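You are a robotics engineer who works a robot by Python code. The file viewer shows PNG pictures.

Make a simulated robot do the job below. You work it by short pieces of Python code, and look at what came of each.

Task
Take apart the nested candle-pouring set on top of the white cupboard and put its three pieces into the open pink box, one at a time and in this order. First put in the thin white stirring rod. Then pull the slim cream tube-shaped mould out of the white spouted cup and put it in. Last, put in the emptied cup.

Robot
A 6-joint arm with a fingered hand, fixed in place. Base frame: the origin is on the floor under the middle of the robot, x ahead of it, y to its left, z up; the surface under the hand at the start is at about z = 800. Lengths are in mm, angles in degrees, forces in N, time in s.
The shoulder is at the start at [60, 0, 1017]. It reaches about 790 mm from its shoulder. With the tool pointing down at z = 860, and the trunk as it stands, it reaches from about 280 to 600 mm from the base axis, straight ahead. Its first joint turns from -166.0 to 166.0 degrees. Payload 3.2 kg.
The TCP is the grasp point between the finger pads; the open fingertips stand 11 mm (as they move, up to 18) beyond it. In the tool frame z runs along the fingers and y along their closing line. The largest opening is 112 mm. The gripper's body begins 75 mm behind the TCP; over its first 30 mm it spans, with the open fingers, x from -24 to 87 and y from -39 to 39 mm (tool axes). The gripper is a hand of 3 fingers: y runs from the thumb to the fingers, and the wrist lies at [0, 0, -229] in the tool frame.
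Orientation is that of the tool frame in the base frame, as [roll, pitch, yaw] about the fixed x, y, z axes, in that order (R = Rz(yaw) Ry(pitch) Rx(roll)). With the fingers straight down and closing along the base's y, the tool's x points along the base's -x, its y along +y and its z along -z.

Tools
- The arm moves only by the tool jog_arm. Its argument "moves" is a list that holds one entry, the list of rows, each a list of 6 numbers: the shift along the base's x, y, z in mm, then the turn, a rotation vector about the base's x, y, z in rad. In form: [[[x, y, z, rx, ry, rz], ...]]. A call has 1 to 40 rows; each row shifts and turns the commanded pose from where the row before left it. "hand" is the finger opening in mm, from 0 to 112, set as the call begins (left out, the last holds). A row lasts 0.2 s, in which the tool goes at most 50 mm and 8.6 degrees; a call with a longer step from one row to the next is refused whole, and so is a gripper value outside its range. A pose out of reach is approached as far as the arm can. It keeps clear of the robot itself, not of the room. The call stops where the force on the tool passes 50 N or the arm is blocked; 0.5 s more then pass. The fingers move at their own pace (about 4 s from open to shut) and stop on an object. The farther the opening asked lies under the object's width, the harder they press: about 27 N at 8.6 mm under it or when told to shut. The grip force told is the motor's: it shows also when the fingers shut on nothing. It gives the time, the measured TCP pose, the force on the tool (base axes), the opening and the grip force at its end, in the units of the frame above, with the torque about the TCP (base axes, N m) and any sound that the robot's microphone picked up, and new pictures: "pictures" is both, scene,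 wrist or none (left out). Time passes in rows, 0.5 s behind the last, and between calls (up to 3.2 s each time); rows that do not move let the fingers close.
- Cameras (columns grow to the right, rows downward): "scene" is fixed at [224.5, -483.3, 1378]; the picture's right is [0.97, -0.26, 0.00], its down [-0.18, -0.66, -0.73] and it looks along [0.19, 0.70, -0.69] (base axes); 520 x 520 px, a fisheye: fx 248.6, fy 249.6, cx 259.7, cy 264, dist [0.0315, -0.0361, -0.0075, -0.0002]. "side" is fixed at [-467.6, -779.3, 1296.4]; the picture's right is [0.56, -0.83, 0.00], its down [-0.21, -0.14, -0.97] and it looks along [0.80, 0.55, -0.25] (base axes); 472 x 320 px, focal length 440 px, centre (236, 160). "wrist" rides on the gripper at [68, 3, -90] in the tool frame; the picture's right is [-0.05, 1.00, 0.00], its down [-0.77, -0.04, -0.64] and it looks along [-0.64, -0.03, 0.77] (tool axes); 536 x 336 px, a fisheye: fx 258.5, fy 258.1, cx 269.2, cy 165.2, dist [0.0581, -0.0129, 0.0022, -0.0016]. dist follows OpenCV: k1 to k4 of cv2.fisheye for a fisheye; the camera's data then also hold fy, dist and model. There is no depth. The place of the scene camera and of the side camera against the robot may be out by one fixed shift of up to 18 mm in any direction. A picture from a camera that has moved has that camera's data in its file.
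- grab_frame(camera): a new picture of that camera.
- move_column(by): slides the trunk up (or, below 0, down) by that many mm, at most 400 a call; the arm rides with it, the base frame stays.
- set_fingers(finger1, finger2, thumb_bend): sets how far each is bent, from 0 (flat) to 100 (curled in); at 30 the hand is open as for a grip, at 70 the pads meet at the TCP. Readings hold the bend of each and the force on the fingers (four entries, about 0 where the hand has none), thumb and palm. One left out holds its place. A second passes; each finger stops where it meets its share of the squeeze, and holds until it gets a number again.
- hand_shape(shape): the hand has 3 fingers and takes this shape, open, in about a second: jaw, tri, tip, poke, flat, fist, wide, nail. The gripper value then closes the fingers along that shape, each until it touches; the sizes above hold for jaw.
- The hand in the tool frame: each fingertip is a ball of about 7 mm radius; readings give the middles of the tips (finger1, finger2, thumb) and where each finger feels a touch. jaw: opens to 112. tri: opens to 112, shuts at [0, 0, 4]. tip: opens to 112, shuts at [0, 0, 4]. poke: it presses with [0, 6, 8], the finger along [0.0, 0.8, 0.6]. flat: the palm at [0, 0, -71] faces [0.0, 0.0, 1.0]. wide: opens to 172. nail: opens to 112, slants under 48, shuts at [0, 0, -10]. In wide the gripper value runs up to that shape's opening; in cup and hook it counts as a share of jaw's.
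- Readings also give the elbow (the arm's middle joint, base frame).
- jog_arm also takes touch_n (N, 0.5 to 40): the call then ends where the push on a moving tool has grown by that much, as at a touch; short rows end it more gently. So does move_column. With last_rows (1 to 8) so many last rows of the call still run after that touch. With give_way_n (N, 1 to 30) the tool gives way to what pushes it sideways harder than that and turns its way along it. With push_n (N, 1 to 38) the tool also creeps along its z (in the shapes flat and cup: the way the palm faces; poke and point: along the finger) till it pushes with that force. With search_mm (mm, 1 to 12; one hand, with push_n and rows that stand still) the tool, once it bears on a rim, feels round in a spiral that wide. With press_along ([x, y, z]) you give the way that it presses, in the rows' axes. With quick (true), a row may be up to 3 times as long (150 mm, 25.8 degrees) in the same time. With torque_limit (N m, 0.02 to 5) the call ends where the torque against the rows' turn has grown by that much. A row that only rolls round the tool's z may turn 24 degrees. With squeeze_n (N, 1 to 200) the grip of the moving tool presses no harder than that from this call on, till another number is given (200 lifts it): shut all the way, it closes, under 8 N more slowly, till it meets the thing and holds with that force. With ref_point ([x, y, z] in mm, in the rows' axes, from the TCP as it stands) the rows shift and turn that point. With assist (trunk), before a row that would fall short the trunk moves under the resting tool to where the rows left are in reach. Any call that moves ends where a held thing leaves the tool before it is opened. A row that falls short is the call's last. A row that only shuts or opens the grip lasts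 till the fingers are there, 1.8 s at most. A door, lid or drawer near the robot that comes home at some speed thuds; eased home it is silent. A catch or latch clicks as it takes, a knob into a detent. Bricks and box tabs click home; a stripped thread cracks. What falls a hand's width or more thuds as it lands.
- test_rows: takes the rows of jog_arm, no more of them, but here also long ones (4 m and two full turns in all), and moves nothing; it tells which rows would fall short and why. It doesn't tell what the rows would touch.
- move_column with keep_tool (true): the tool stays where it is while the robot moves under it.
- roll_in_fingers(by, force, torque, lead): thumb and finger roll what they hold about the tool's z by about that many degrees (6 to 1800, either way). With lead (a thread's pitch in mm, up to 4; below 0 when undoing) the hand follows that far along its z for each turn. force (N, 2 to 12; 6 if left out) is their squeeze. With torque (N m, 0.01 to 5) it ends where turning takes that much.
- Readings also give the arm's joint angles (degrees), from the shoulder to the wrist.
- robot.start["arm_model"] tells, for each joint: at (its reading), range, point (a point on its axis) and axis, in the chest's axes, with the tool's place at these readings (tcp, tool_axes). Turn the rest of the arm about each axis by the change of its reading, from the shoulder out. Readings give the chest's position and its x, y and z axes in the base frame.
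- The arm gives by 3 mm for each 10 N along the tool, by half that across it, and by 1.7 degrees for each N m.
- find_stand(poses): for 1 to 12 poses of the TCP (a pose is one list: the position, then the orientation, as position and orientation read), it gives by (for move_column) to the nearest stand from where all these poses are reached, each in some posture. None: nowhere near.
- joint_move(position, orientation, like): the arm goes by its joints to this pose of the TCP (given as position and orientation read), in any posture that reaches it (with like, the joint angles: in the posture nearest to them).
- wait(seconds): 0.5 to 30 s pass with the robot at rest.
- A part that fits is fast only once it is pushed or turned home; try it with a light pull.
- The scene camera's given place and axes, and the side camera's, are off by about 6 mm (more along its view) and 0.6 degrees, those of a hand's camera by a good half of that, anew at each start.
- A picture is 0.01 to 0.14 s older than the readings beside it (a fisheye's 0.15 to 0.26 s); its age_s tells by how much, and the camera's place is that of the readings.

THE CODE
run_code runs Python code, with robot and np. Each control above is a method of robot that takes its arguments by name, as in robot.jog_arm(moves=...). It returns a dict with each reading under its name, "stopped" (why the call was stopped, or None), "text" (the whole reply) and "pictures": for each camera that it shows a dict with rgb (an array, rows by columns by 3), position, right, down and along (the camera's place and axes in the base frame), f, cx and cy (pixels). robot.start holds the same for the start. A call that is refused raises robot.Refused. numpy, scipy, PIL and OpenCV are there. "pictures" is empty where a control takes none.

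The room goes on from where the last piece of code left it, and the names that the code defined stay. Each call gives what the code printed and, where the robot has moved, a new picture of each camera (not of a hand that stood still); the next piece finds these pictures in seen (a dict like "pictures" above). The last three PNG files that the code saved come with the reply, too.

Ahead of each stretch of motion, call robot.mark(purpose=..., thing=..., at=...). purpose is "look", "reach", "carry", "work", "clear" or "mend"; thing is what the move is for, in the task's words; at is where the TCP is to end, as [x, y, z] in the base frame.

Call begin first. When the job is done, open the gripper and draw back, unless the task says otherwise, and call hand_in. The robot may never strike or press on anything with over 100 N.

Request:
begin()

```text
The code runs in /workdir/runs/start0.
t: 0.0
position: [314.6, -179.8, 1124.6]
orientation: [-180.0, 0.0, -180.0]
wrist_force: [-0.7, 0.4, 0.8]
ft_torque: [0.02, 0.02, -0.01]
gripper_width: 111.9
grasp_force: 0.1
shape: jaw
bend: [30.0, 30.0, 30.0]
finger forces: [0.1, 0.0, 0.0, 0.0, 0.1, 0.0]
fingertips: [[9.6, 62.1, 4.7], [-10.6, 61.9, 5.3], [-0.2, -62.6, 4.3]]
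joint angles: [35.2, 3.4, 0.0, 84.7, -36.6, 112.1, -161.8]
elbow: [104.7, -29.0, 1309.5]
trunk travel left (down, up): [-500.0, 90.0]
chest position: [-0.1, -0.9, 1016.8]
chest axes: [[1.0, 0.0, 0.0], [0.0, 1.0, 0.0], [0.0, 0.0, 1.0]]
at 0 s; pictures: scene, wrist, side
```

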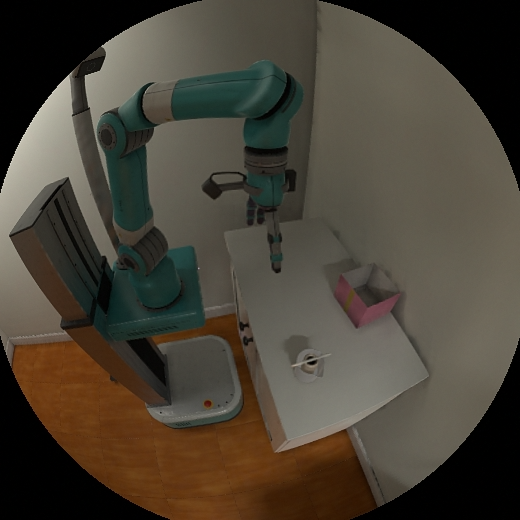

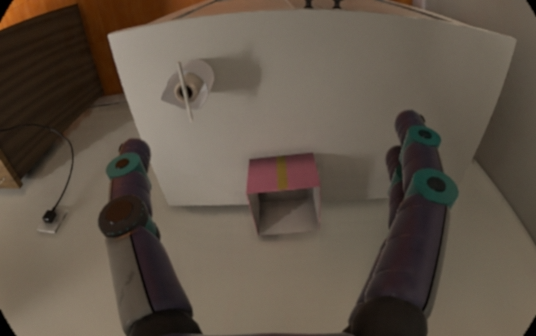

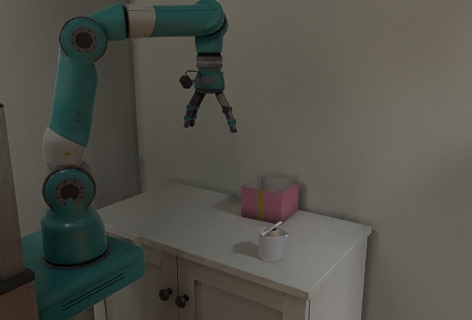

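```python
import cv2, json
from PIL import Image
S=robot.start
print({k:v for k,v in S.items() if k not in('pictures',)})
for k,p in S['pictures'].items():
    print(k,{a:b for a,b in p.items() if a!='rgb'},p['rgb'].shape)
def crop(p,x0,y0,x1,y1,s,name,gain=1.0):
    im=np.array(p['rgb'] if isinstance(p,dict) else p)[y0:y1,x0:x1].astype(float)*gain
    im=cv2.resize(np.clip(im,0,255).astype(np.uint8),None,fx=s,fy=s,interpolation=cv2.INTER_CUBIC)
    Image.fromarray(im).save(name)
P=S['pictures']
crop(P['scene'],270,325,350,405,12,'a.png',1.4)
crop(P['wrist'],145,45,235,135,11,'b.png',1.3)
crop(P['side'],225,165,325,275,9,'c.png',1.6)
```

```text
{'stopped': None, 'text': 't: 0.0\nposition: [314.6, -179.8, 1124.6]\norientation: [-180.0, 0.0, -180.0]\nwrist_force: [-0.7, 0.4, 0.8]\nft_torque: [0.02, 0.02, -0.01]\ngripper_width: 111.9\ngrasp_force: 0.1\nshape: jaw\nbend: [30.0, 30.0, 30.0]\nfinger forces: [0.1, 0.0, 0.0, 0.0, 0.1, 0.0]\nfingertips: [[9.6, 62.1, 4.7], [-10.6, 61.9, 5.3], [-0.2, -62.6, 4.3]]\njoint angles: [35.2, 3.4, 0.0, 84.7, -36.6, 112.1, -161.8]\nelbow: [104.7, -29.0, 1309.5]\ntrunk travel left (down, up): [-500.0, 90.0]\nchest position: [-0.1, -0.9, 1016.8]\nchest axes: [[1.0, 0.0, 0.0], [0.0, 1.0, 0.0], [0.0, 0.0, 1.0]]', 't': 0.0, 'position': [314.6, -179.8, 1124.6], 'orientation': [-180.0, 0.0, -180.0], 'wrist_force': [-0.7, 0.4, 0.8], 'ft_torque': [0.02, 0.02, -0.01], 'gripper_width': 111.9, 'grasp_force': 0.1, 'shape': 'jaw', 'bend': [30.0, 30.0, 30.0], 'finger forces': [0.1, 0.0, 0.0, 0.0, 0.1, 0.0], 'fingertips': [[9.6, 62.1, 4.7], [-10.6, 61.9, 5.3], [-0.2, -62.6, 4.3]], 'joint angles': [35.2, 3.4, 0.0, 84.7, -36.6, 112.1, -161.8], 'elbow': [104.7, -29.0, 1309.5], 'trunk travel left (down, up)': [-500.0, 90.0], 'chest position': [-0.1, -0.9, 1016.8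], 'chest axes': [[1.0, 0.0, 0.0], [0.0, 1.0, 0.0], [0.0, 0.0, 1.0]], 'arm_model': {'at': [35.19, 3.45, 0.0, 84.7, -36.59, 112.11, -161.79], 'range': [[-164.0, 164.0], [-84.0, 118.0], [0.0, 0.0], [2.0, 147.0], [-164.0, 164.0], [-164.0, 164.0], [-172.0, 172.0]], 'point': [[60.0, 0.0, -152.2], [60.0, 0.0, 0.1], [64.4, -3.1, 88.6], [102.2, -29.8, 293.3], [169.6, -77.3, 329.8], [314.7, -179.6, 335.6], [314.7, -179.6, 265.6]], 'axis': [[0.0, 0.0, -1.0], [0.5763, 0.8172, 0.0], [0.0, 0.0, 0.0], [0.5763, 0.8172, 0.0], [0.8168, -0.576, 0.0322], [0.8228, 0.2704, -0.4998], [0.0003, 0.0002, -1.0]], 'slides': [False, False, False, False, False, False, False], 'tcp': [314.8, -179.6, 106.8], 'tool_axes': [[-1.0, 0.0004, -0.0003], [0.0004, 1.0, 0.0002], [0.0003, 0.0002, -1.0]]}}
scene {'position': array([ 224.5, -483.3, 1378. ]), 'right': array([ 0.9655, -0.2604,  0.    ]), 'down': array([-0.1787, -0.6624, -0.7275]), 'along': array([ 0.1895,  0.7024, -0.6861]), 'f': 248.6, 'cx': 259.7, 'cy': 264.0, 'fy': 249.6, 'dist': array([ 0.0315, -0.0361, -0.0075, -0.0002]), 'model': 'fisheye', 'age_s': 0.194} (520, 520, 3)
wrist {'position': array([ 247.2, -175.4, 1213.6]), 'right': array([0.0483, 0.9988, 0.0019]), 'down': array([ 0.7718, -0.0386,  0.6347]), 'along': array([ 0.6341, -0.0292, -0.7727]), 'f': 258.5, 'cx': 269.2, 'cy': 165.2, 'fy': 258.1, 'dist': array([ 0.0581, -0.0129,  0.0022, -0.0016]), 'model': 'fisheye', 'age_s': 0.184} (336, 536, 3)
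side {'position': array([-467.6, -779.3, 1296.4]), 'right': array([ 0.5644, -0.8255,  0.    ]), 'down': array([-0.2074, -0.1418, -0.9679]), 'along': array([ 0.799 ,  0.5463, -0.2512]), 'f': 439.6, 'cx': 236.0, 'cy': 160.0, 'age_s': 0.045} (320, 472, 3)
at 0 s; pictures: a.png, b.png, c.png
```

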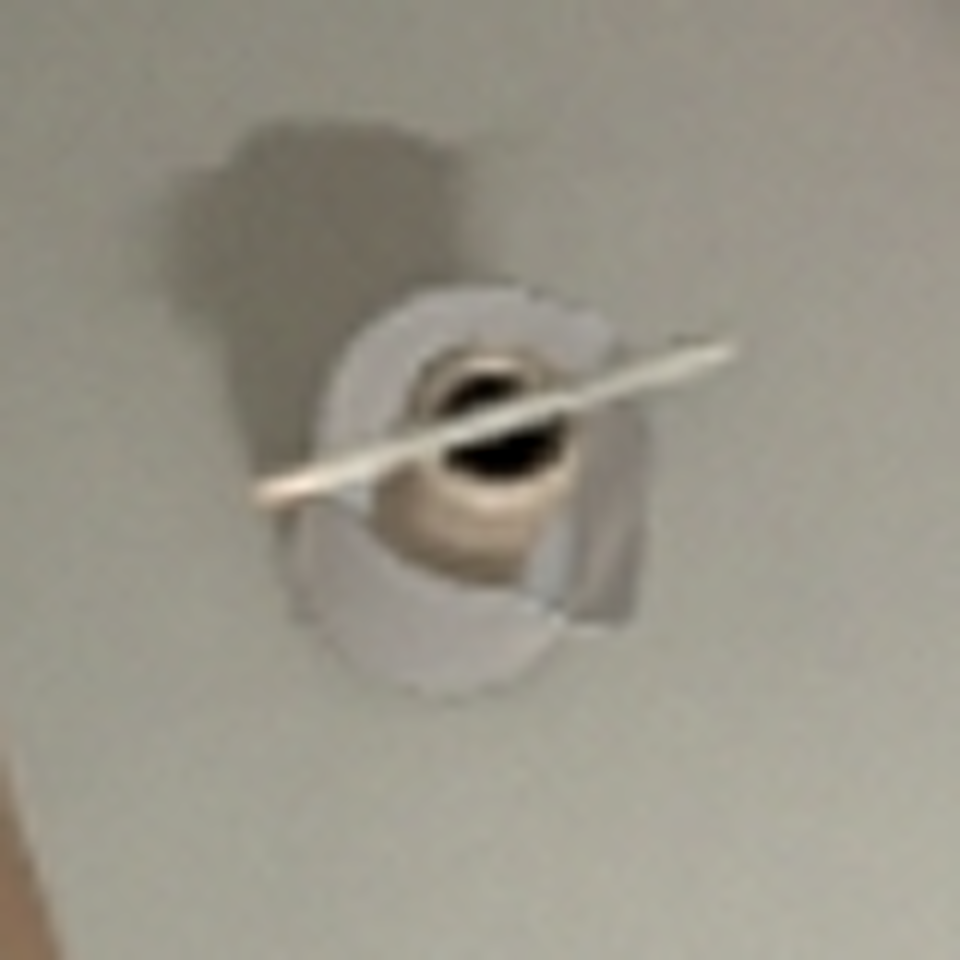

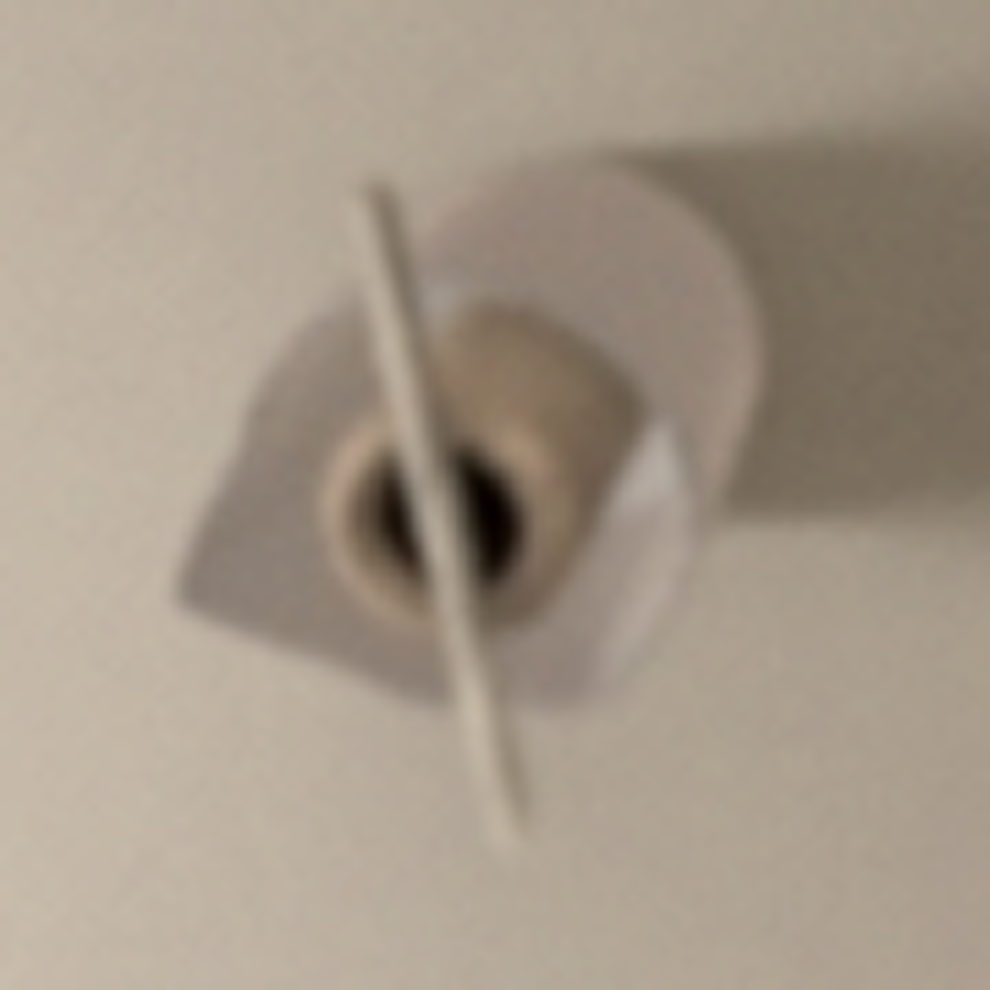

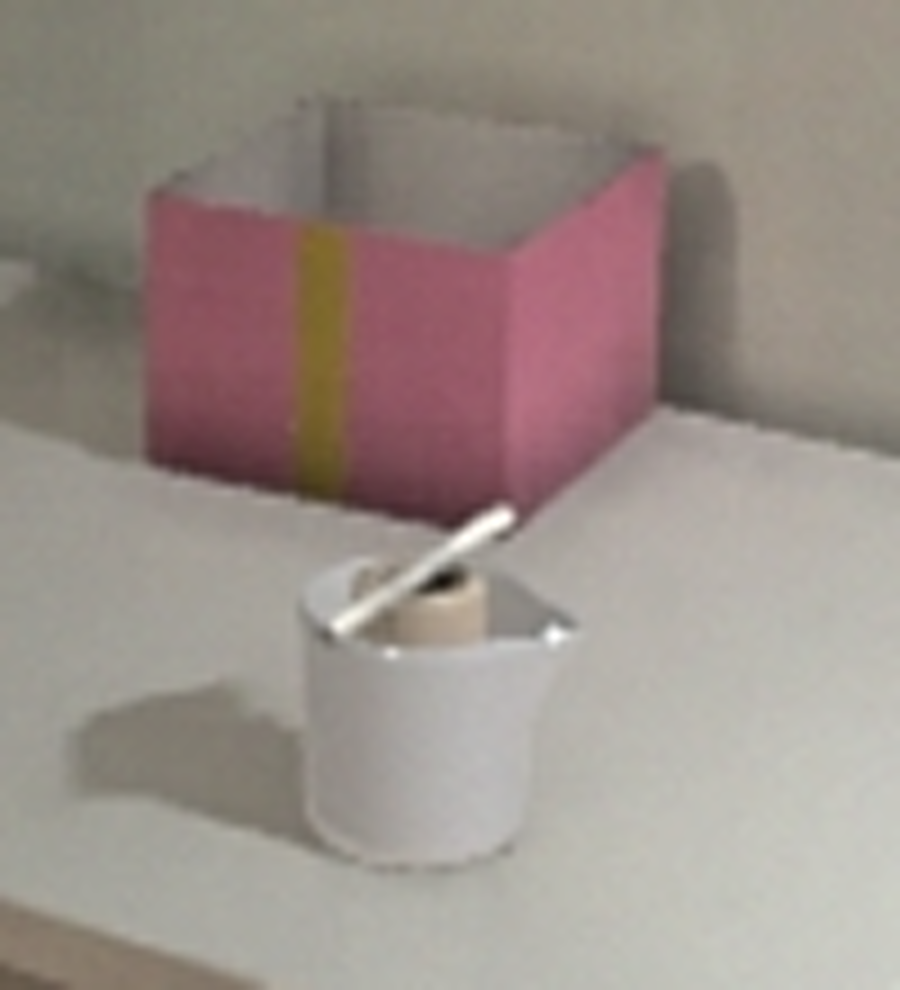

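```python
from scipy.spatial.transform import Rotation as Rot
from scipy.optimize import least_squares
def ray(p,u,v):
    x=(u-p['cx'])/p['f']; y=(v-p['cy'])/p.get('fy',p['f'])
    if p.get('model')=='fisheye':
        td=np.hypot(x,y); k=p['dist']; t=td
        for _ in range(30):
            f=t*(1+k[0]*t**2+k[1]*t**4+k[2]*t**6+k[3]*t**8)-td
            t-=f/(1+3*k[0]*t**2+5*k[1]*t**4+7*k[2]*t**6+9*k[3]*t**8)
        s=np.sin(t)/max(td,1e-9); d=np.array([x*s,y*s,np.cos(t)])
    else: d=np.array([x,y,1.])
    d=d[0]*np.array(p['right'])+d[1]*np.array(p['down'])+d[2]*np.array(p['along'])
    return np.array(p['position'],float),d/np.linalg.norm(d)
def proj(p,X):
    X=np.atleast_2d(X)-np.array(p['position'])
    x=X@p['right'];y=X@p['down'];z=X@p['along']
    if p.get('model')=='fisheye':
        r=np.hypot(x,y);t=np.arctan2(r,z);k=p['dist']
        td=t*(1+k[0]*t**2+k[1]*t**4+k[2]*t**6+k[3]*t**8)
        a=x/np.maximum(r,1e-9)*td;b=y/np.maximum(r,1e-9)*td
    else: a=x/z;b=y/z
    return np.c_[a*p['f']+p['cx'],b*p.get('fy',p['f'])+p['cy']]
def tri(obs):
    A=np.zeros((3,3));b=np.zeros(3);R=[]
    for p,u,v in obs:
        o,d=ray(p,u,v);M=np.eye(3)-np.outer(d,d);A+=M;b+=M@o;R.append((o,M))
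    X=np.linalg.solve(A,b)
    return X.round(1),[round(float(np.linalg.norm(M@(X-o))),1) for o,M in R]
def onz(p,u,v,z):
    o,d=ray(p,u,v);return (o+d*(z-o[2])/d[2]).round(1)
def avg(cam,n=8):
    ims=[]
    for i in range(n):
        r=robot.grab_frame(camera=cam);p=r['pictures'][cam];ims.append(p['rgb'].astype(float))
    p=dict(p);p['rgb']=np.mean(ims,0);return p
A0={c:avg(c) for c in('scene','wrist','side')}
def uc(x0,y0,s): return lambda a,b:(x0+(a+.5)/s-.5,y0+(b+.5)/s-.5)
fa=uc(270,325,12);fb=uc(145,45,11);fc=uc(225,165,9)
sc,wr,sd=A0['scene'],A0['wrist'],A0['side']
for n,a,b,c in [('rod near',(255,497),(372,185),(335,632)),('rod far',(738,347),(515,850),(512,512)),('mould top',(497,428),(445,520),(420,577)),('spout',(632,628),(175,600),(580,630))]:
    print(n,tri([(sc,*fa(*a)),(wr,*fb(*b)),(sd,*fc(*c))]),tri([(sc,*fa(*a)),(wr,*fb(*b))]),tri([(sd,*fc(*c)),(wr,*fb(*b))]))
crop(sc,325,250,410,335,12,'a.png',1.5)
crop(wr,235,145,335,245,10,'b.png',1.5)
crop(sd,80,150,400,320,4,'c.png',1.6)
```

```text
rod near (array([ 339.6, -298.3,  878.2]), [6.5, 4.6, 3.1]) (array([ 337.6, -297.5,  888.4]), [4.2, 4.2]) (array([ 336.2, -301.5,  877. ]), [0.1, 0.1])
rod far (array([ 434.6, -298.5,  878.8]), [7.0, 4.9, 3.2]) (array([ 430.9, -298.1,  888.8]), [4.8, 4.8]) (array([ 430.8, -301.5,  877.8]), [0.7, 0.7])
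mould top (array([ 385.7, -298.1,  877. ]), [6.9, 5.0, 3.2]) (array([ 383.1, -297.9,  887.1]), [4.8, 4.8]) (array([ 381.7, -301. ,  876.1]), [0.9, 0.9])
spout (array([ 395.9, -341.2,  869.9]), [7.8, 5.7, 4.1]) (array([ 392.9, -340.2,  881.8]), [5.2, 5.2]) (array([ 391.2, -344.5,  869.1]), [1.8, 1.8])
at 0 s; pictures: a.png, b.png, c.png
```

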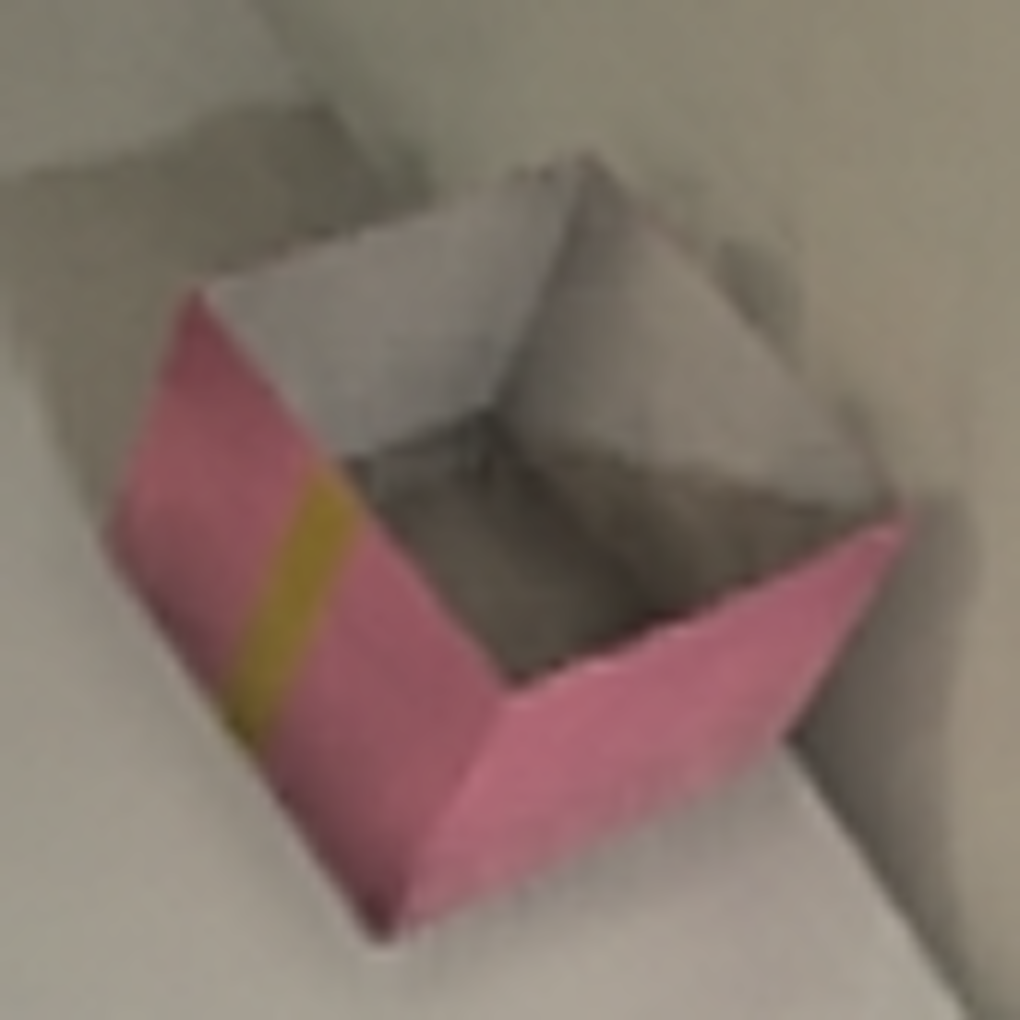

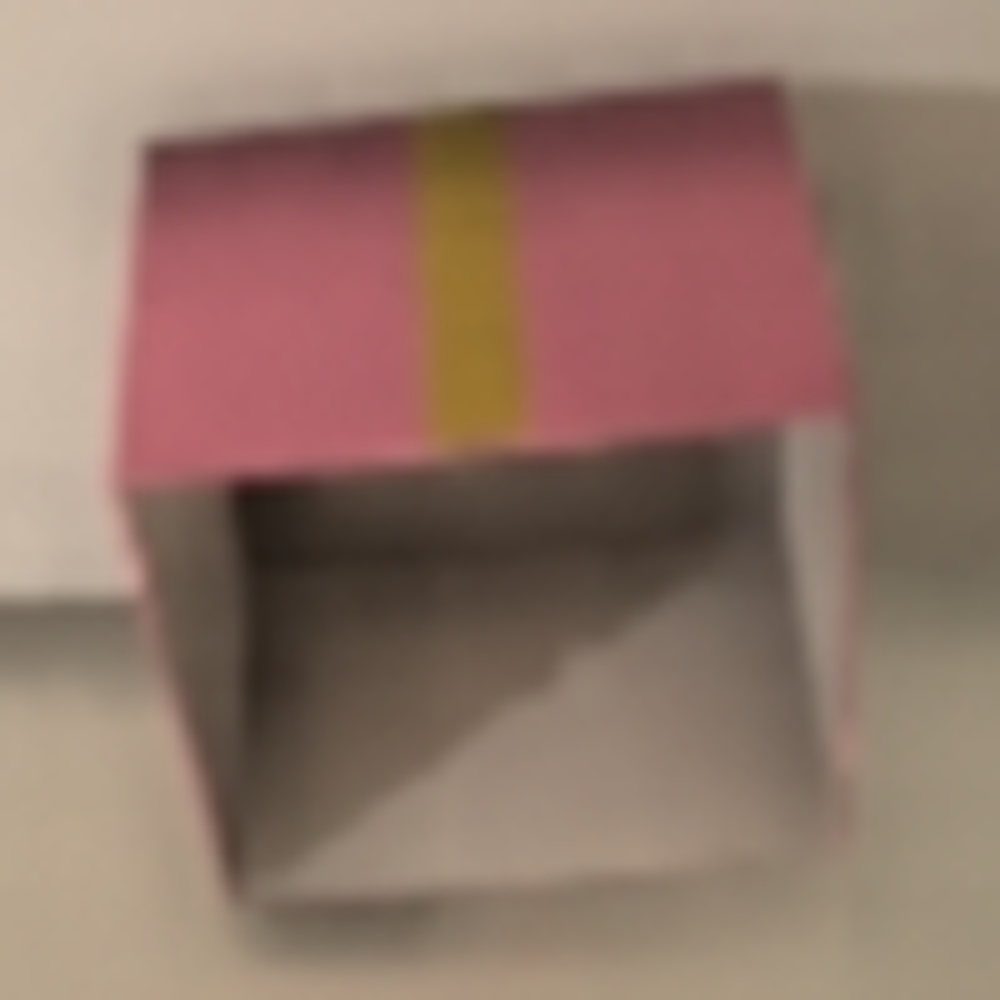

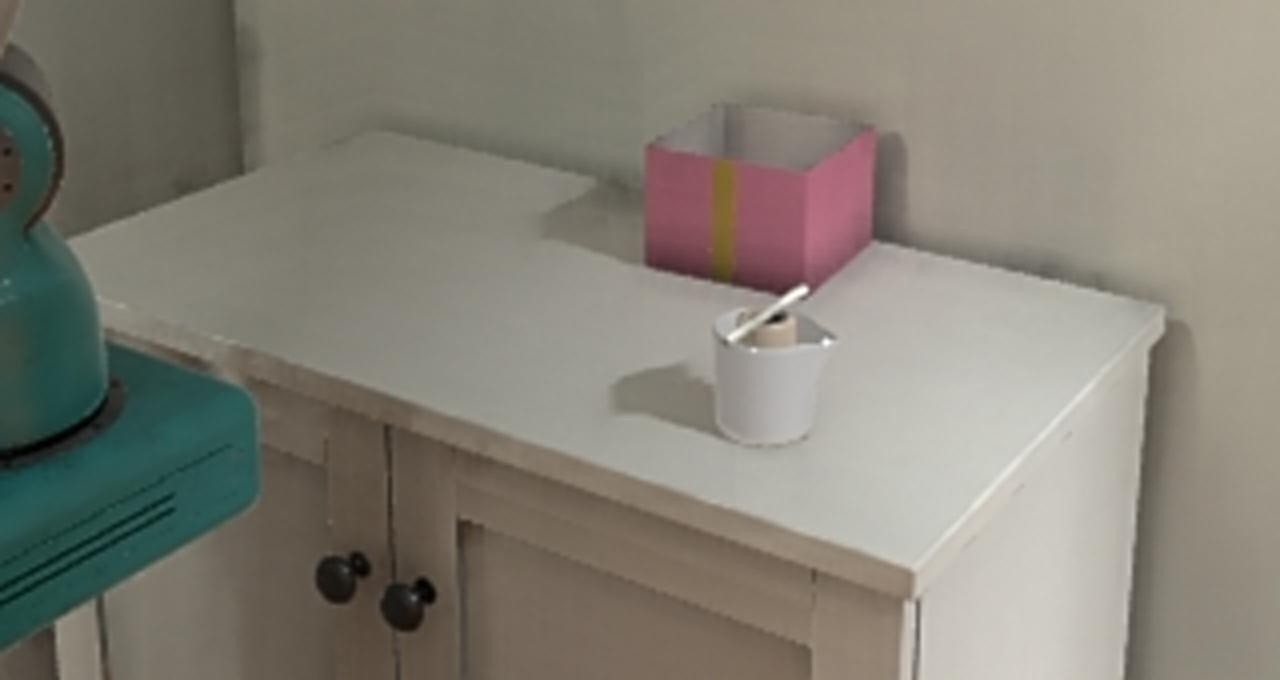

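```python
ga=uc(325,250,12);gb=uc(235,145,10);gc=uc(80,150,4)
BOX=[('top near R',(510,692),(120,490),(513,252)),('top near L',(197,288),(850,410),(150,192)),('top far L',(585,157),(853,850),(318,98)),('top far R',(910,512),(235,905),(665,150)),('bot near R',(380,945),(147,147),None),('bot near L',(108,535),(780,75),(148,460))]
for n,a,b,c in BOX:
    o=[(sc,*ga(*a)),(wr,*gb(*b))]
    if c:o.append((sd,*fc(*c)))
    print(n,tri(o), tri(o[1:]) if c else '')
crop(sc,230,180,310,290,9,'a.png',1.8)
crop(sd,165,55,255,145,11,'b.png',2)
crop(wr,0,0,536,336,2,'c.png',1.5)
R0=Rot.from_euler('xyz',S['orientation'],degrees=True).as_matrix()
tips=np.array(S['fingertips'])@R0.T+S['position']
print(tips)
print((proj(sc,tips)-[230,180]+.5)*9,(proj(sd,tips)-[165,55]+.5)*11,(proj(wr,tips)+.5)*2)
```

```text
top near R (array([ 566.9, -225.5,  903.2]), [7.4, 4.7, 3.4]) (array([ 563.5, -228.7,  901.8]), [0.8, 0.8])
top near L (array([556.5, -99.3, 901.7]), [7.2, 5.4, 3.0]) (array([ 550. , -103.5,  902.1]), [1.5, 1.5])
top far L (array([679.9, -87.8, 902.4]), [6.8, 4.7, 3.7]) (array([674.7, -91.6, 901.9]), [2.1, 2.1])
top far R (array([ 691.7, -215.1,  902.9]), [8.3, 5.0, 3.9]) (array([ 687.8, -218.7,  901.2]), [0.9, 0.9])
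bot near R (array([ 559.7, -227.4,  820. ]), [5.2, 5.2]) 
bot near L (array([555.1, -98.5, 809.7]), [9.8, 6.9, 3.6]) (array([ 548.7, -103.6,  809.6]), [1.1, 1.1])
[[ 305.  -117.7 1119.9]
 [ 325.2 -117.9 1119.3]
 [ 314.8 -242.4 1120.3]]
[[185.37377672 418.99889741]
 [281.96979552 407.14606348]
 [422.22083557 833.17722174]] [[266.13105662 767.16877292]
 [328.04898898 756.63366467]
 [778.34061081 819.15881307]] [[806.01761887 255.88993636]
 [784.4110882  323.89773826]
 [277.57144051 313.14375448]]
at 0 s; pictures: a.png, b.png, c.png
```

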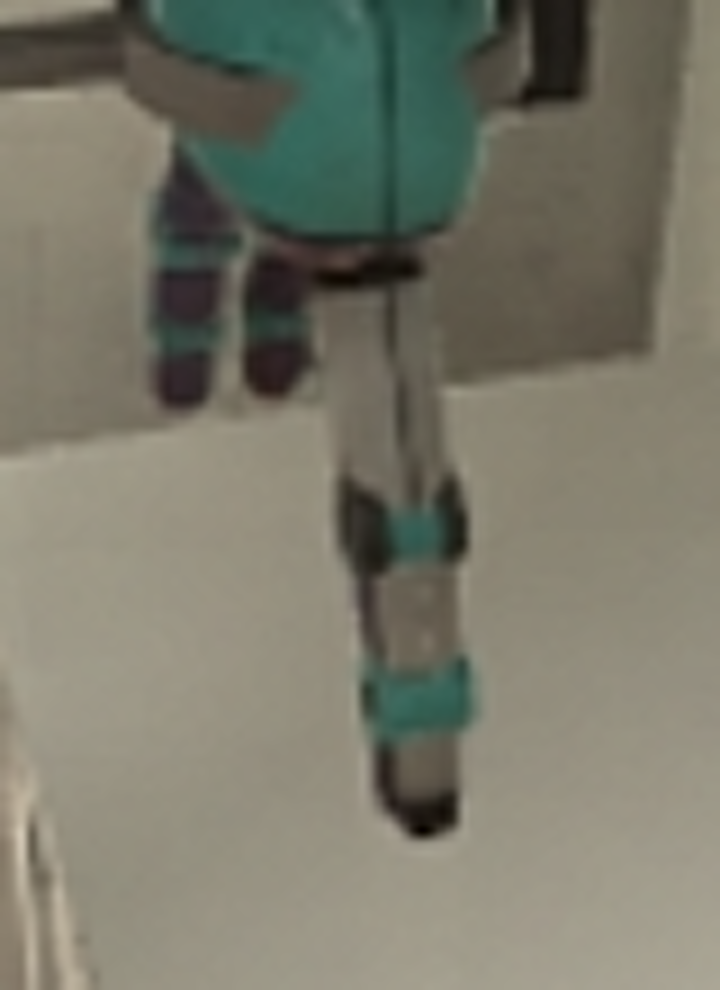

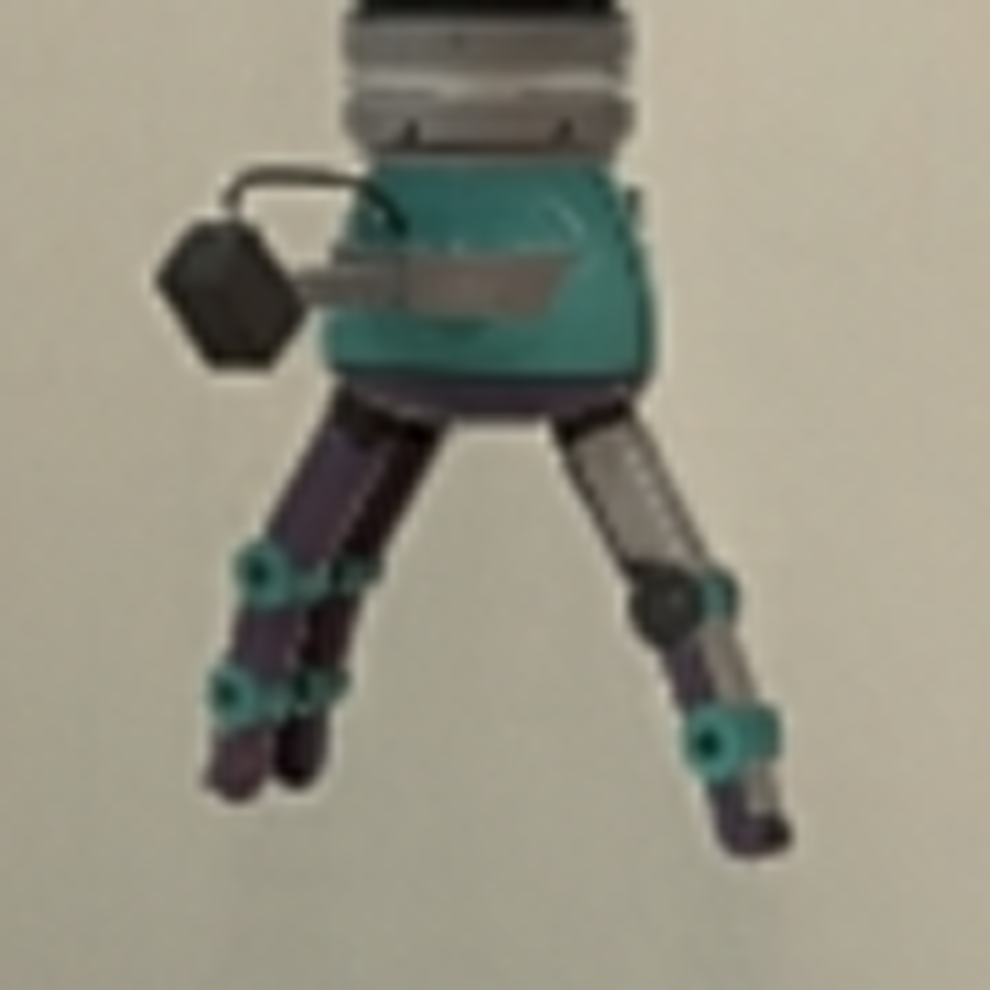

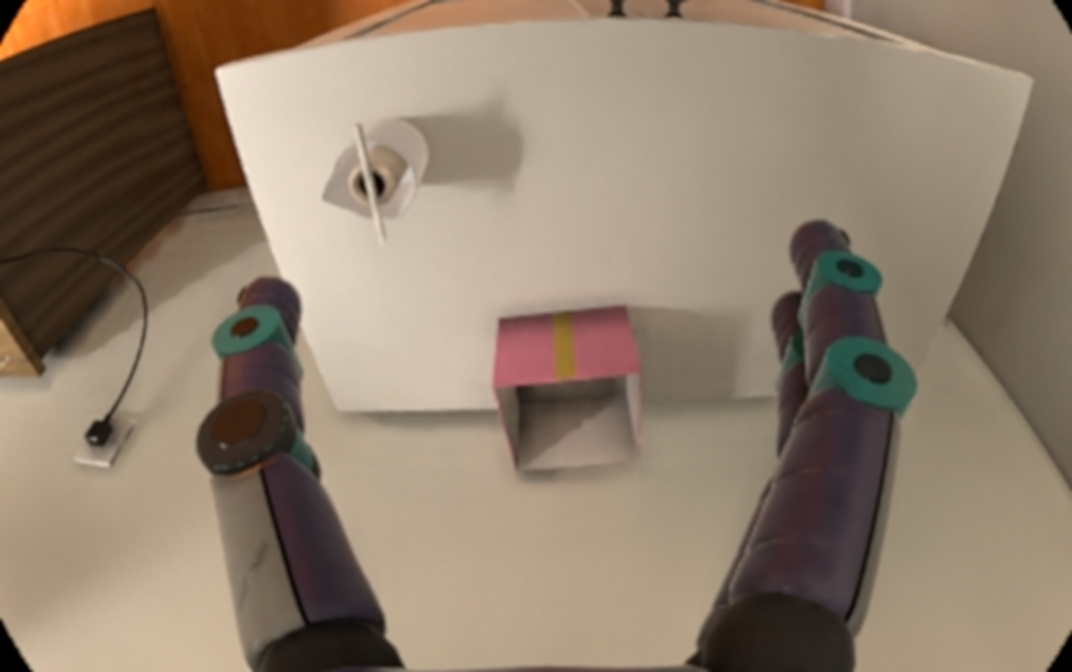

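```python
def mosaic(items,name,h=12,s=12,gain=1.5,cols=4):
    T=[]
    for p,u,v in items:
        im=np.pad(np.array(p['rgb']),((h,h),(h,h),(0,0)))[v:v+2*h,u:u+2*h]*gain
        T.append(cv2.resize(np.clip(im,0,255).astype(np.uint8),None,fx=s,fy=s,interpolation=cv2.INTER_CUBIC))
    while len(T)%cols:T.append(T[0]*0)
    Image.fromarray(np.vstack([np.hstack(T[i:i+cols]) for i in range(0,len(T),cols)])).save(name)
IT=[(sc,288,439),(sc,429,375),(sc,225,232),(sc,322,219),(wr,109,35),(wr,168,204),(wr,515,39),(wr,409,124),(sd,309,292),(sd,371,227),(sd,175,183),(wr,136,152)]
mosaic(IT,'a.png')
```

```text
at 0 s; pictures: a.png
```

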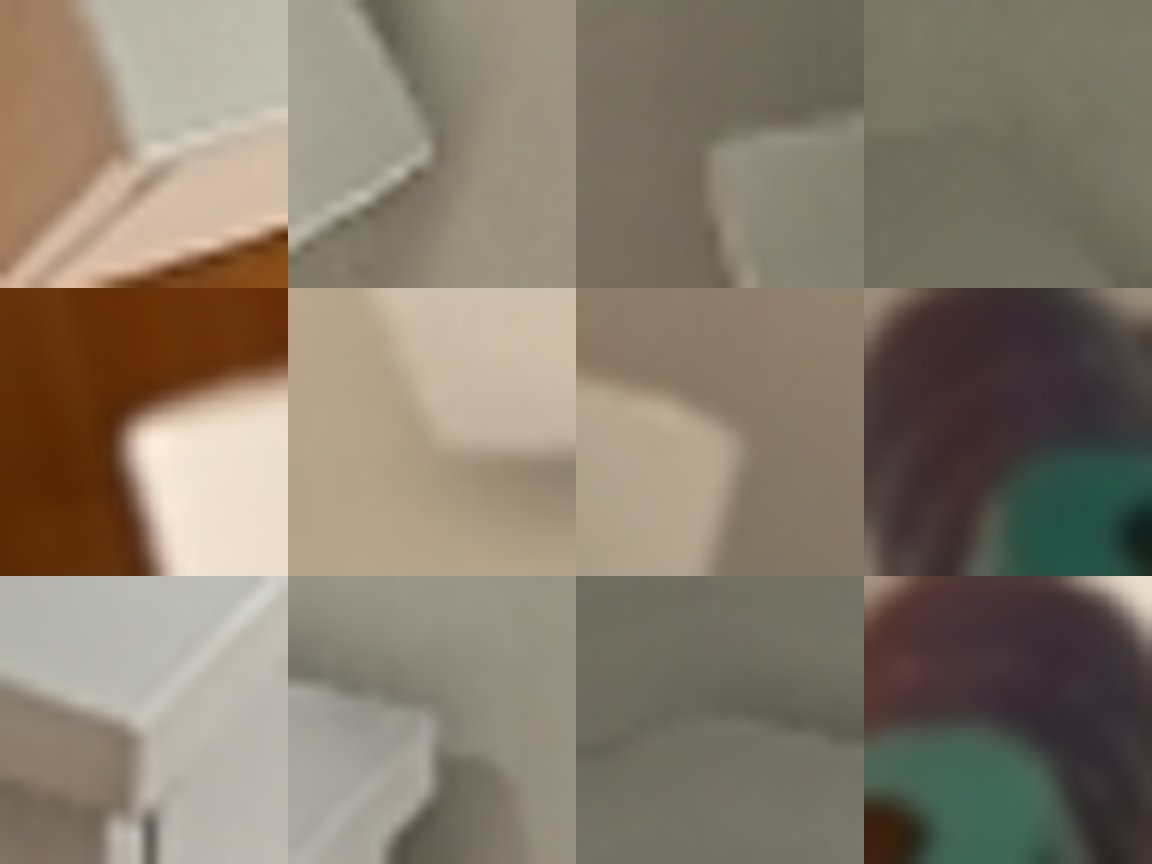

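```python
def mz(i,a,b,IT=IT,h=12,s=12,cols=4):
    p,u,v=IT[i];a-=(i%cols)*2*h*s;b-=(i//cols)*2*h*s
    return (u-h+(a+.5)/s-.5,v-h+(b+.5)/s-.5)
ha=uc(230,180,9);hb=uc(165,55,11);hc=uc(0,0,2)
CAM={'sc':(sc,'scene'),'sd':(sd,'side'),'w0':(wr,'wrist')}
OBS=[]
def add(n,c,uv,sg=0.6): OBS.append((n,c,np.array(uv),sg))
for n,a,b,c in [('rodn',(255,497),(372,185),(335,632)),('rodf',(738,347),(515,850),(512,512)),('mt',(497,428),(445,520),(420,577)),('spout',(632,628),(175,600),(580,630))]:
    add(n,'sc',fa(*a));add(n,'w0',fb(*b));add(n,'sd',fc(*c))
for n,a,b,c in BOX:
    add(n,'sc',ga(*a));add(n,'w0',gb(*b))
    if c:add(n,'sd',fc(*c))
add('cNR','sc',mz(0,138,160));add('cNR','w0',mz(4,122,428));add('cNR','sd',mz(8,142,730))
add('cFR','sc',mz(1,435,153));add('cFR','w0',mz(5,440,450));add('cFR','sd',mz(9,435,715))
add('cNL','sc',mz(2,708,150));add('cNL','w0',mz(6,747,435))
add('cFL','sc',mz(3,985,125),1.2);add('cFL','sd',mz(10,705,712),1.2)
for n,a,b,c in [('f1',(183,380),(240,772),(818,248)),('f2',(274,370),(296,760),(797,316)),('th',(418,797),(750,828),(273,305))]:
    add(n,'sc',ha(*a),.8);add(n,'sd',hb(*b),.7);add(n,'w0',hc(*c),2)
KN={'f1':tips[0],'f2':tips[1],'th':tips[2]}
def corr(p,d):
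    q=dict(p);M=np.c_[p['right'],p['down'],p['along']]
    q['position']=np.array(p['position'])+M@d[:3]
    M=M@Rot.from_rotvec(np.radians(d[3:])).as_matrix()
    q['right'],q['down'],q['along']=M.T;return q
FLAT=[['cNR','cFR','cNL','cFL','bot near R','bot near L'],['top near R','top near L','top far L','top far R'],['rodn','rodf']]
def ba(show=True):
    global D,PT
    names=sorted({o[0] for o in OBS}-set(KN))
    x0=np.r_[np.zeros(18),np.concatenate([tri([(CAM[c][0],*uv) for m,c,uv,s in OBS if m==n])[0] for n in names])]
    def un(x): return {'scene':x[:6],'side':x[6:12],'wrist':x[12:18]},{**KN,**{n:x[18+3*i:21+3*i] for i,n in enumerate(names)}}
    def res(x):
        d,pt=un(x);C={k:corr(p,d[t]) for k,(p,t) in CAM.items()}
        r=[(proj(C[c],pt[n])[0]-uv)/s for n,c,uv,s in OBS]
        r+=[d['scene']/[9,9,11,.5,.5,.5],d['side']/[9,9,11,.5,.5,.5],d['wrist']/[2,2,3,.3,.3,.3]]
        for g in FLAT:
            z=np.array([pt[n][2] for n in g]);r.append((z-z.mean())/.6)
        return np.concatenate(r)
    o=least_squares(res,x0,loss='soft_l1');D,PT=un(o.x)
    sg=np.sqrt(np.diag(np.linalg.inv(o.jac.T@o.jac)))
    if show:
        print({k:v.round(2) for k,v in D.items()},o.cost)
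        for i,n in enumerate(names):print(n,PT[n].round(1),sg[18+3*i:21+3*i].round(1))
        for i,ob in enumerate(OBS):
            if np.abs(o.fun[2*i:2*i+2]).max()>1.6:print('res',ob[:2],o.fun[2*i:2*i+2]*ob[3])
ba()
```

```text
{'scene': array([ 0.31,  3.31, -3.99, -0.55, -0.01,  0.47]), 'side': array([ 2.27, -4.69,  4.61, -0.18,  0.17,  0.02]), 'wrist': array([-1.08,  1.29,  3.99, -0.16, -0.02, -0.13])} 10.215481588834207
bot near L [ 556.3 -104.7  806.1] [3.8 2.4 4. ]
bot near R [ 567.5 -231.5  806. ] [3.9 2.  4. ]
cFL [700.3 293.7 806. ] [8.6 9.3 4. ]
cFR [ 700.3 -447.4  806. ] [5.5 3.3 4. ]
cNL [291.2 299.  806. ] [2.4 6.8 4. ]
cNR [ 291.4 -447.3  805.9] [2.  2.8 4. ]
mt [ 386.5 -303.   876. ] [2.  1.6 3.1]
rodf [ 435.6 -303.5  877.4] [2.3 1.7 3. ]
rodn [ 340.3 -302.9  877.4] [1.7 1.7 3. ]
spout [ 396.6 -346.4  869.3] [2.2 2.  3.3]
top far L [680.4 -93.8 900.6] [5.  2.4 3.1]
top far R [ 693.  -220.4  900.6] [5.1 2.  3.1]
top near L [ 556.2 -105.6  900.7] [3.6 2.  3.1]
top near R [ 568.6 -230.5  900.7] [3.6 1.7 3.1]
res ('bot near L', 'sc') [-0.12443411  1.10525736]
at 0 s; pictures: none, as the robot has not moved
```

```python
from scipy.spatial.transform import Slerp
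from scipy.interpolate import PchipInterpolator
last=S
RD=Rot.from_matrix(np.diag([-1.,1,-1]))
def cur(r=None):
    r=r or last
    return np.array(r['position'],float),Rot.from_euler('xyz',r['orientation'],degrees=True)
def rows_to(wps,step=30,astep=6,nmin=2,start=None):
    p0,r0=start or cur();Ps=[p0]+[np.array(w[0],float) for w in wps];Rs=[r0]+[w[1] for w in wps]
    c=[0]
    for i in range(len(wps)):
        k=wps[i][2] if len(wps[i])>2 else step
        c.append(c[-1]+max(np.linalg.norm(Ps[i+1]-Ps[i])/k,np.degrees((Rs[i+1]*Rs[i].inv()).magnitude())/astep,1e-3))
    c=np.array(c);n=max(nmin,int(np.ceil(c[-1]))+2)
    w=np.minimum(1,np.minimum(np.arange(1,n+1),np.arange(n,0,-1))/3.);s=np.r_[0,np.cumsum(w)]/w.sum()*c[-1];s=np.clip(s,0,c[-1])
    pp=PchipInterpolator(c,np.array(Ps))(s);rr=Slerp(c,Rot.concatenate(Rs))(s)
    return [[float(x) for x in np.r_[pp[i+1]-pp[i],(rr[i+1]*rr[i].inv()).as_rotvec()]] for i in range(n)]
def rep(r):
    print({k:r.get(k) for k in('t','stopped','position','orientation','wrist_force','gripper_width','grasp_force','finger forces','fingertips','joint angles')})
    for l in r['text'].split('\n'):
        if any(w in l.lower() for w in('sound','touch','short','heard','stop')):print('  >',l)
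def jog(rows,**k):
    global last
    last=robot.jog_arm(moves=[rows],**k);rep(last);return last
def tipsw(r=None):
    r=r or last;p,R=cur(r);return R.apply(np.array(r['fingertips']))+p
rows=rows_to([([351,-303,945],RD)],step=22)
print(len(rows),robot.test_rows(moves=[rows])['text'])
robot.mark(purpose='reach',thing='thin white stirring rod',at=[353,-303,882])
jog(rows,hand=16)
W1=avg('wrist',6);L1=last
crop(W1,190,40,350,200,6,'a.png',1.3)
```

```text
13 every row is in reach
fingertips at the last pose, as now bent (base frame): [[341.0, -241.0, 939.0], [361.0, -241.0, 939.0], [351.0, -366.0, 940.0]]
{'t': 3.0, 'stopped': None, 'position': [350.5, -303.3, 944.7], 'orientation': [179.9, 0.0, -180.0], 'wrist_force': [-0.7, -0.3, -0.8], 'gripper_width': 15.6, 'grasp_force': 0.0, 'finger forces': [0.1, 0.0, 0.1, 0.0, 0.1, 0.1], 'fingertips': [[9.9, 13.6, 3.2], [-9.9, 14.9, 4.2], [0.3, -16.1, 2.8]], 'joint angles': [46.2, 28.7, 0.0, 87.9, -20.8, 74.8, -157.1]}
at 3 s; pictures: scene, wrist, side, a.png
```

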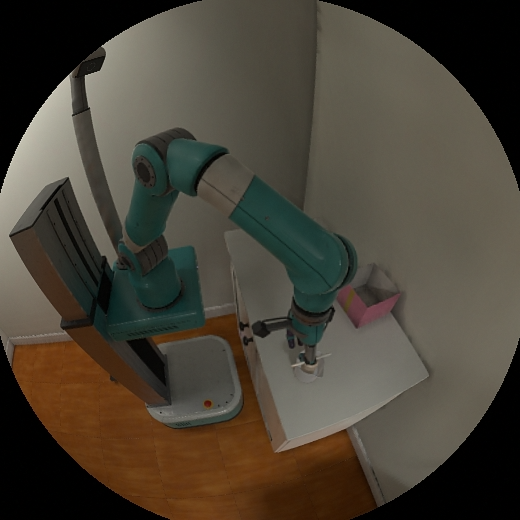

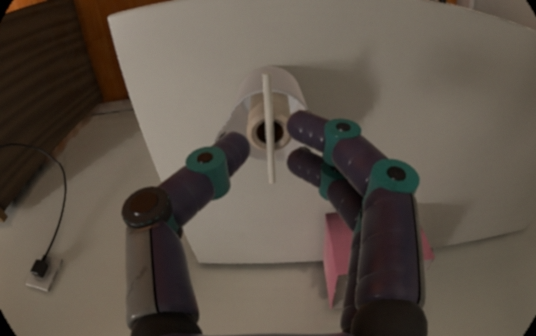

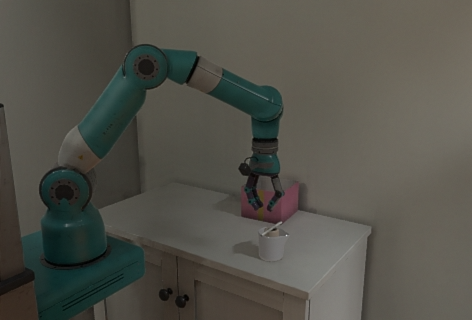

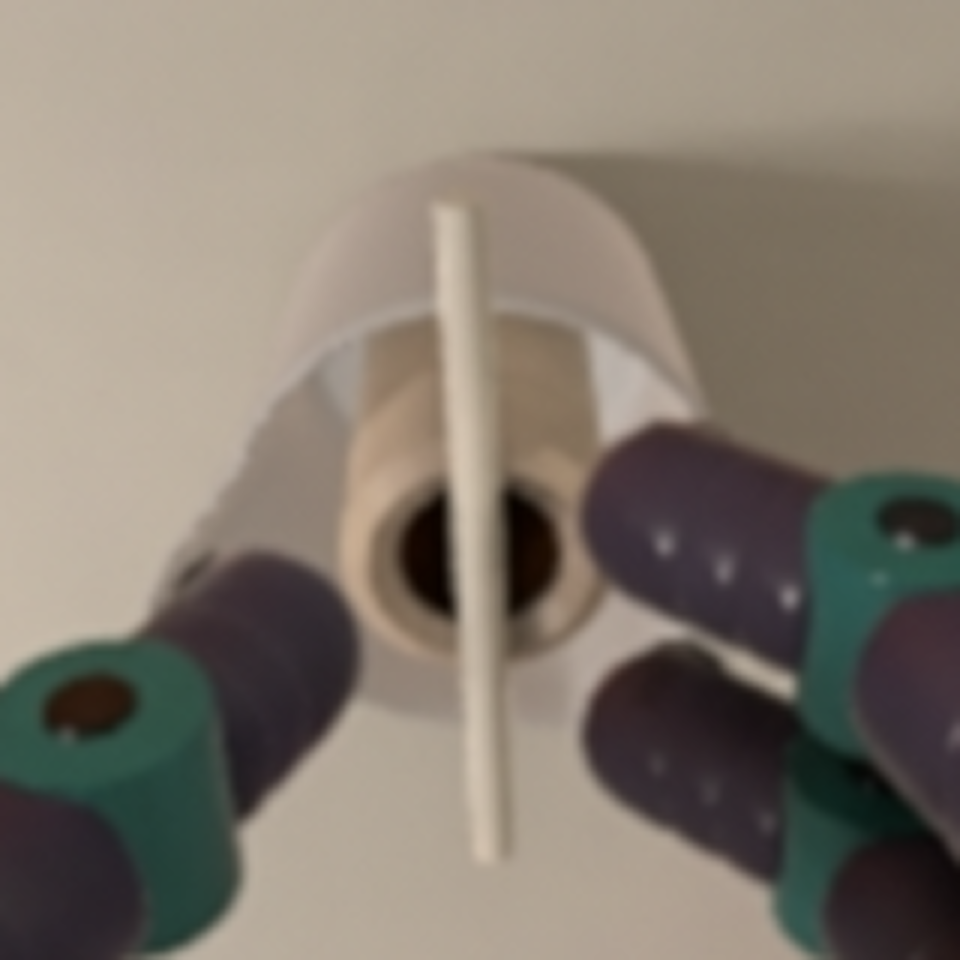

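```python
SC1=avg('scene',6);SD1=avg('side',8)
ia=uc(190,40,6)
CAM['w1']=(W1,'wrist')
add('rodn','w1',ia(459,203));add('rodf','w1',ia(492,860));add('mt','w1',ia(480,560),1)
ba()
t1=tipsw(L1);print(t1)
def over(p,pts,x0,y0,x1,y1,s,name,gain=1.4,lines=(),balls=()):
    im=np.array(p['rgb'])[y0:y1,x0:x1].astype(float)*gain
    im=cv2.resize(np.clip(im,0,255).astype(np.uint8),None,fx=s,fy=s,interpolation=cv2.INTER_CUBIC)
    f=lambda X:((proj(p,np.array(X))-[x0,y0]+.5)*s-.5)
    if len(pts):
        for q in f(pts):cv2.circle(im,tuple(int(round(v)) for v in q),3,(255,0,0),-1)
    for L in lines:cv2.polylines(im,[f(L).round().astype(np.int32)],False,(0,120,255),1,cv2.LINE_AA)
    for b in balls:
        d=b-p['position'];d/=np.linalg.norm(d);e1=np.cross(d,[0.1,0,1]);e1/=np.linalg.norm(e1);e2=np.cross(d,e1);a=np.linspace(0,2*np.pi,40)
        cv2.polylines(im,[f(b+7*(np.outer(np.cos(a),e1)+np.outer(np.sin(a),e2))).round().astype(np.int32)],False,(0,255,0),1,cv2.LINE_AA)
    Image.fromarray(im).save(name)
def circ(c,r,z): a=np.linspace(0,2*np.pi,73);return np.c_[c[0]+r*np.cos(a),c[1]+r*np.sin(a),np.full(73,z)]
c0=PT['mt'][:2];zt=PT['cNR'][2]
LN=[circ(c0,15,PT['mt'][2]),circ(c0,32,PT['spout'][2]),circ(c0,30,zt)]
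pp=[PT['rodn'],PT['rodf'],PT['spout']]
over(corr(W1,D['wrist']),pp,190,40,350,200,6,'a.png',1.3,LN,t1)
over(corr(SD1,D['side']),pp,235,170,305,270,11,'b.png',1.7,LN,t1)
over(corr(SC1,D['scene']),pp,270,315,350,395,12,'c.png',1.5,LN,t1)
```

```text
{'scene': array([-0.5 ,  2.87, -7.74, -0.68,  0.14,  0.24]), 'side': array([ 2.71, -4.19, -4.62, -0.18,  0.21, -0.17]), 'wrist': array([-0.71,  0.85,  3.57, -0.39, -0.1 , -0.29])} 13.055979245860849
bot near L [ 560.1 -104.6  803.5] [3.7 2.4 3.2]
bot near R [ 571.8 -232.5  803.3] [3.6 1.7 3.2]
cFL [704.1 296.2 803.3] [8.7 9.3 3.2]
cFR [ 707.2 -450.7  803.4] [4.8 2.2 3.2]
cNL [291.7 299.8 803.3] [2.6 5.9 3.2]
cNR [ 293.  -450.6  803.2] [1.8 1.6 3.1]
mt [ 388.7 -304.8  873.8] [1.8 0.9 2.4]
rodf [ 438.1 -305.2  874.9] [2.1 0.9 2.1]
rodn [ 343.1 -305.2  874.9] [1.2 0.8 2.2]
spout [ 399.  -348.6  867.1] [2.  1.3 2.6]
top far L [685.7 -92.9 898.7] [4.6 2.4 2.4]
top far R [ 699.  -220.8  898.7] [4.4 1.9 2.4]
top near L [ 559.7 -105.2  898.7] [3.3 2.  2.4]
top near R [ 572.7 -231.2  898.8] [3.1 1.5 2.4]
res ('bot near L', 'sc') [-0.16585772  1.073815  ]
[[ 340.6        -289.69443566  941.52374134]
 [ 360.4        -288.39269231  940.52601179]
 [ 350.2        -319.39508856  941.87190448]]
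at 3 s; pictures: a.png, b.png, c.png
```

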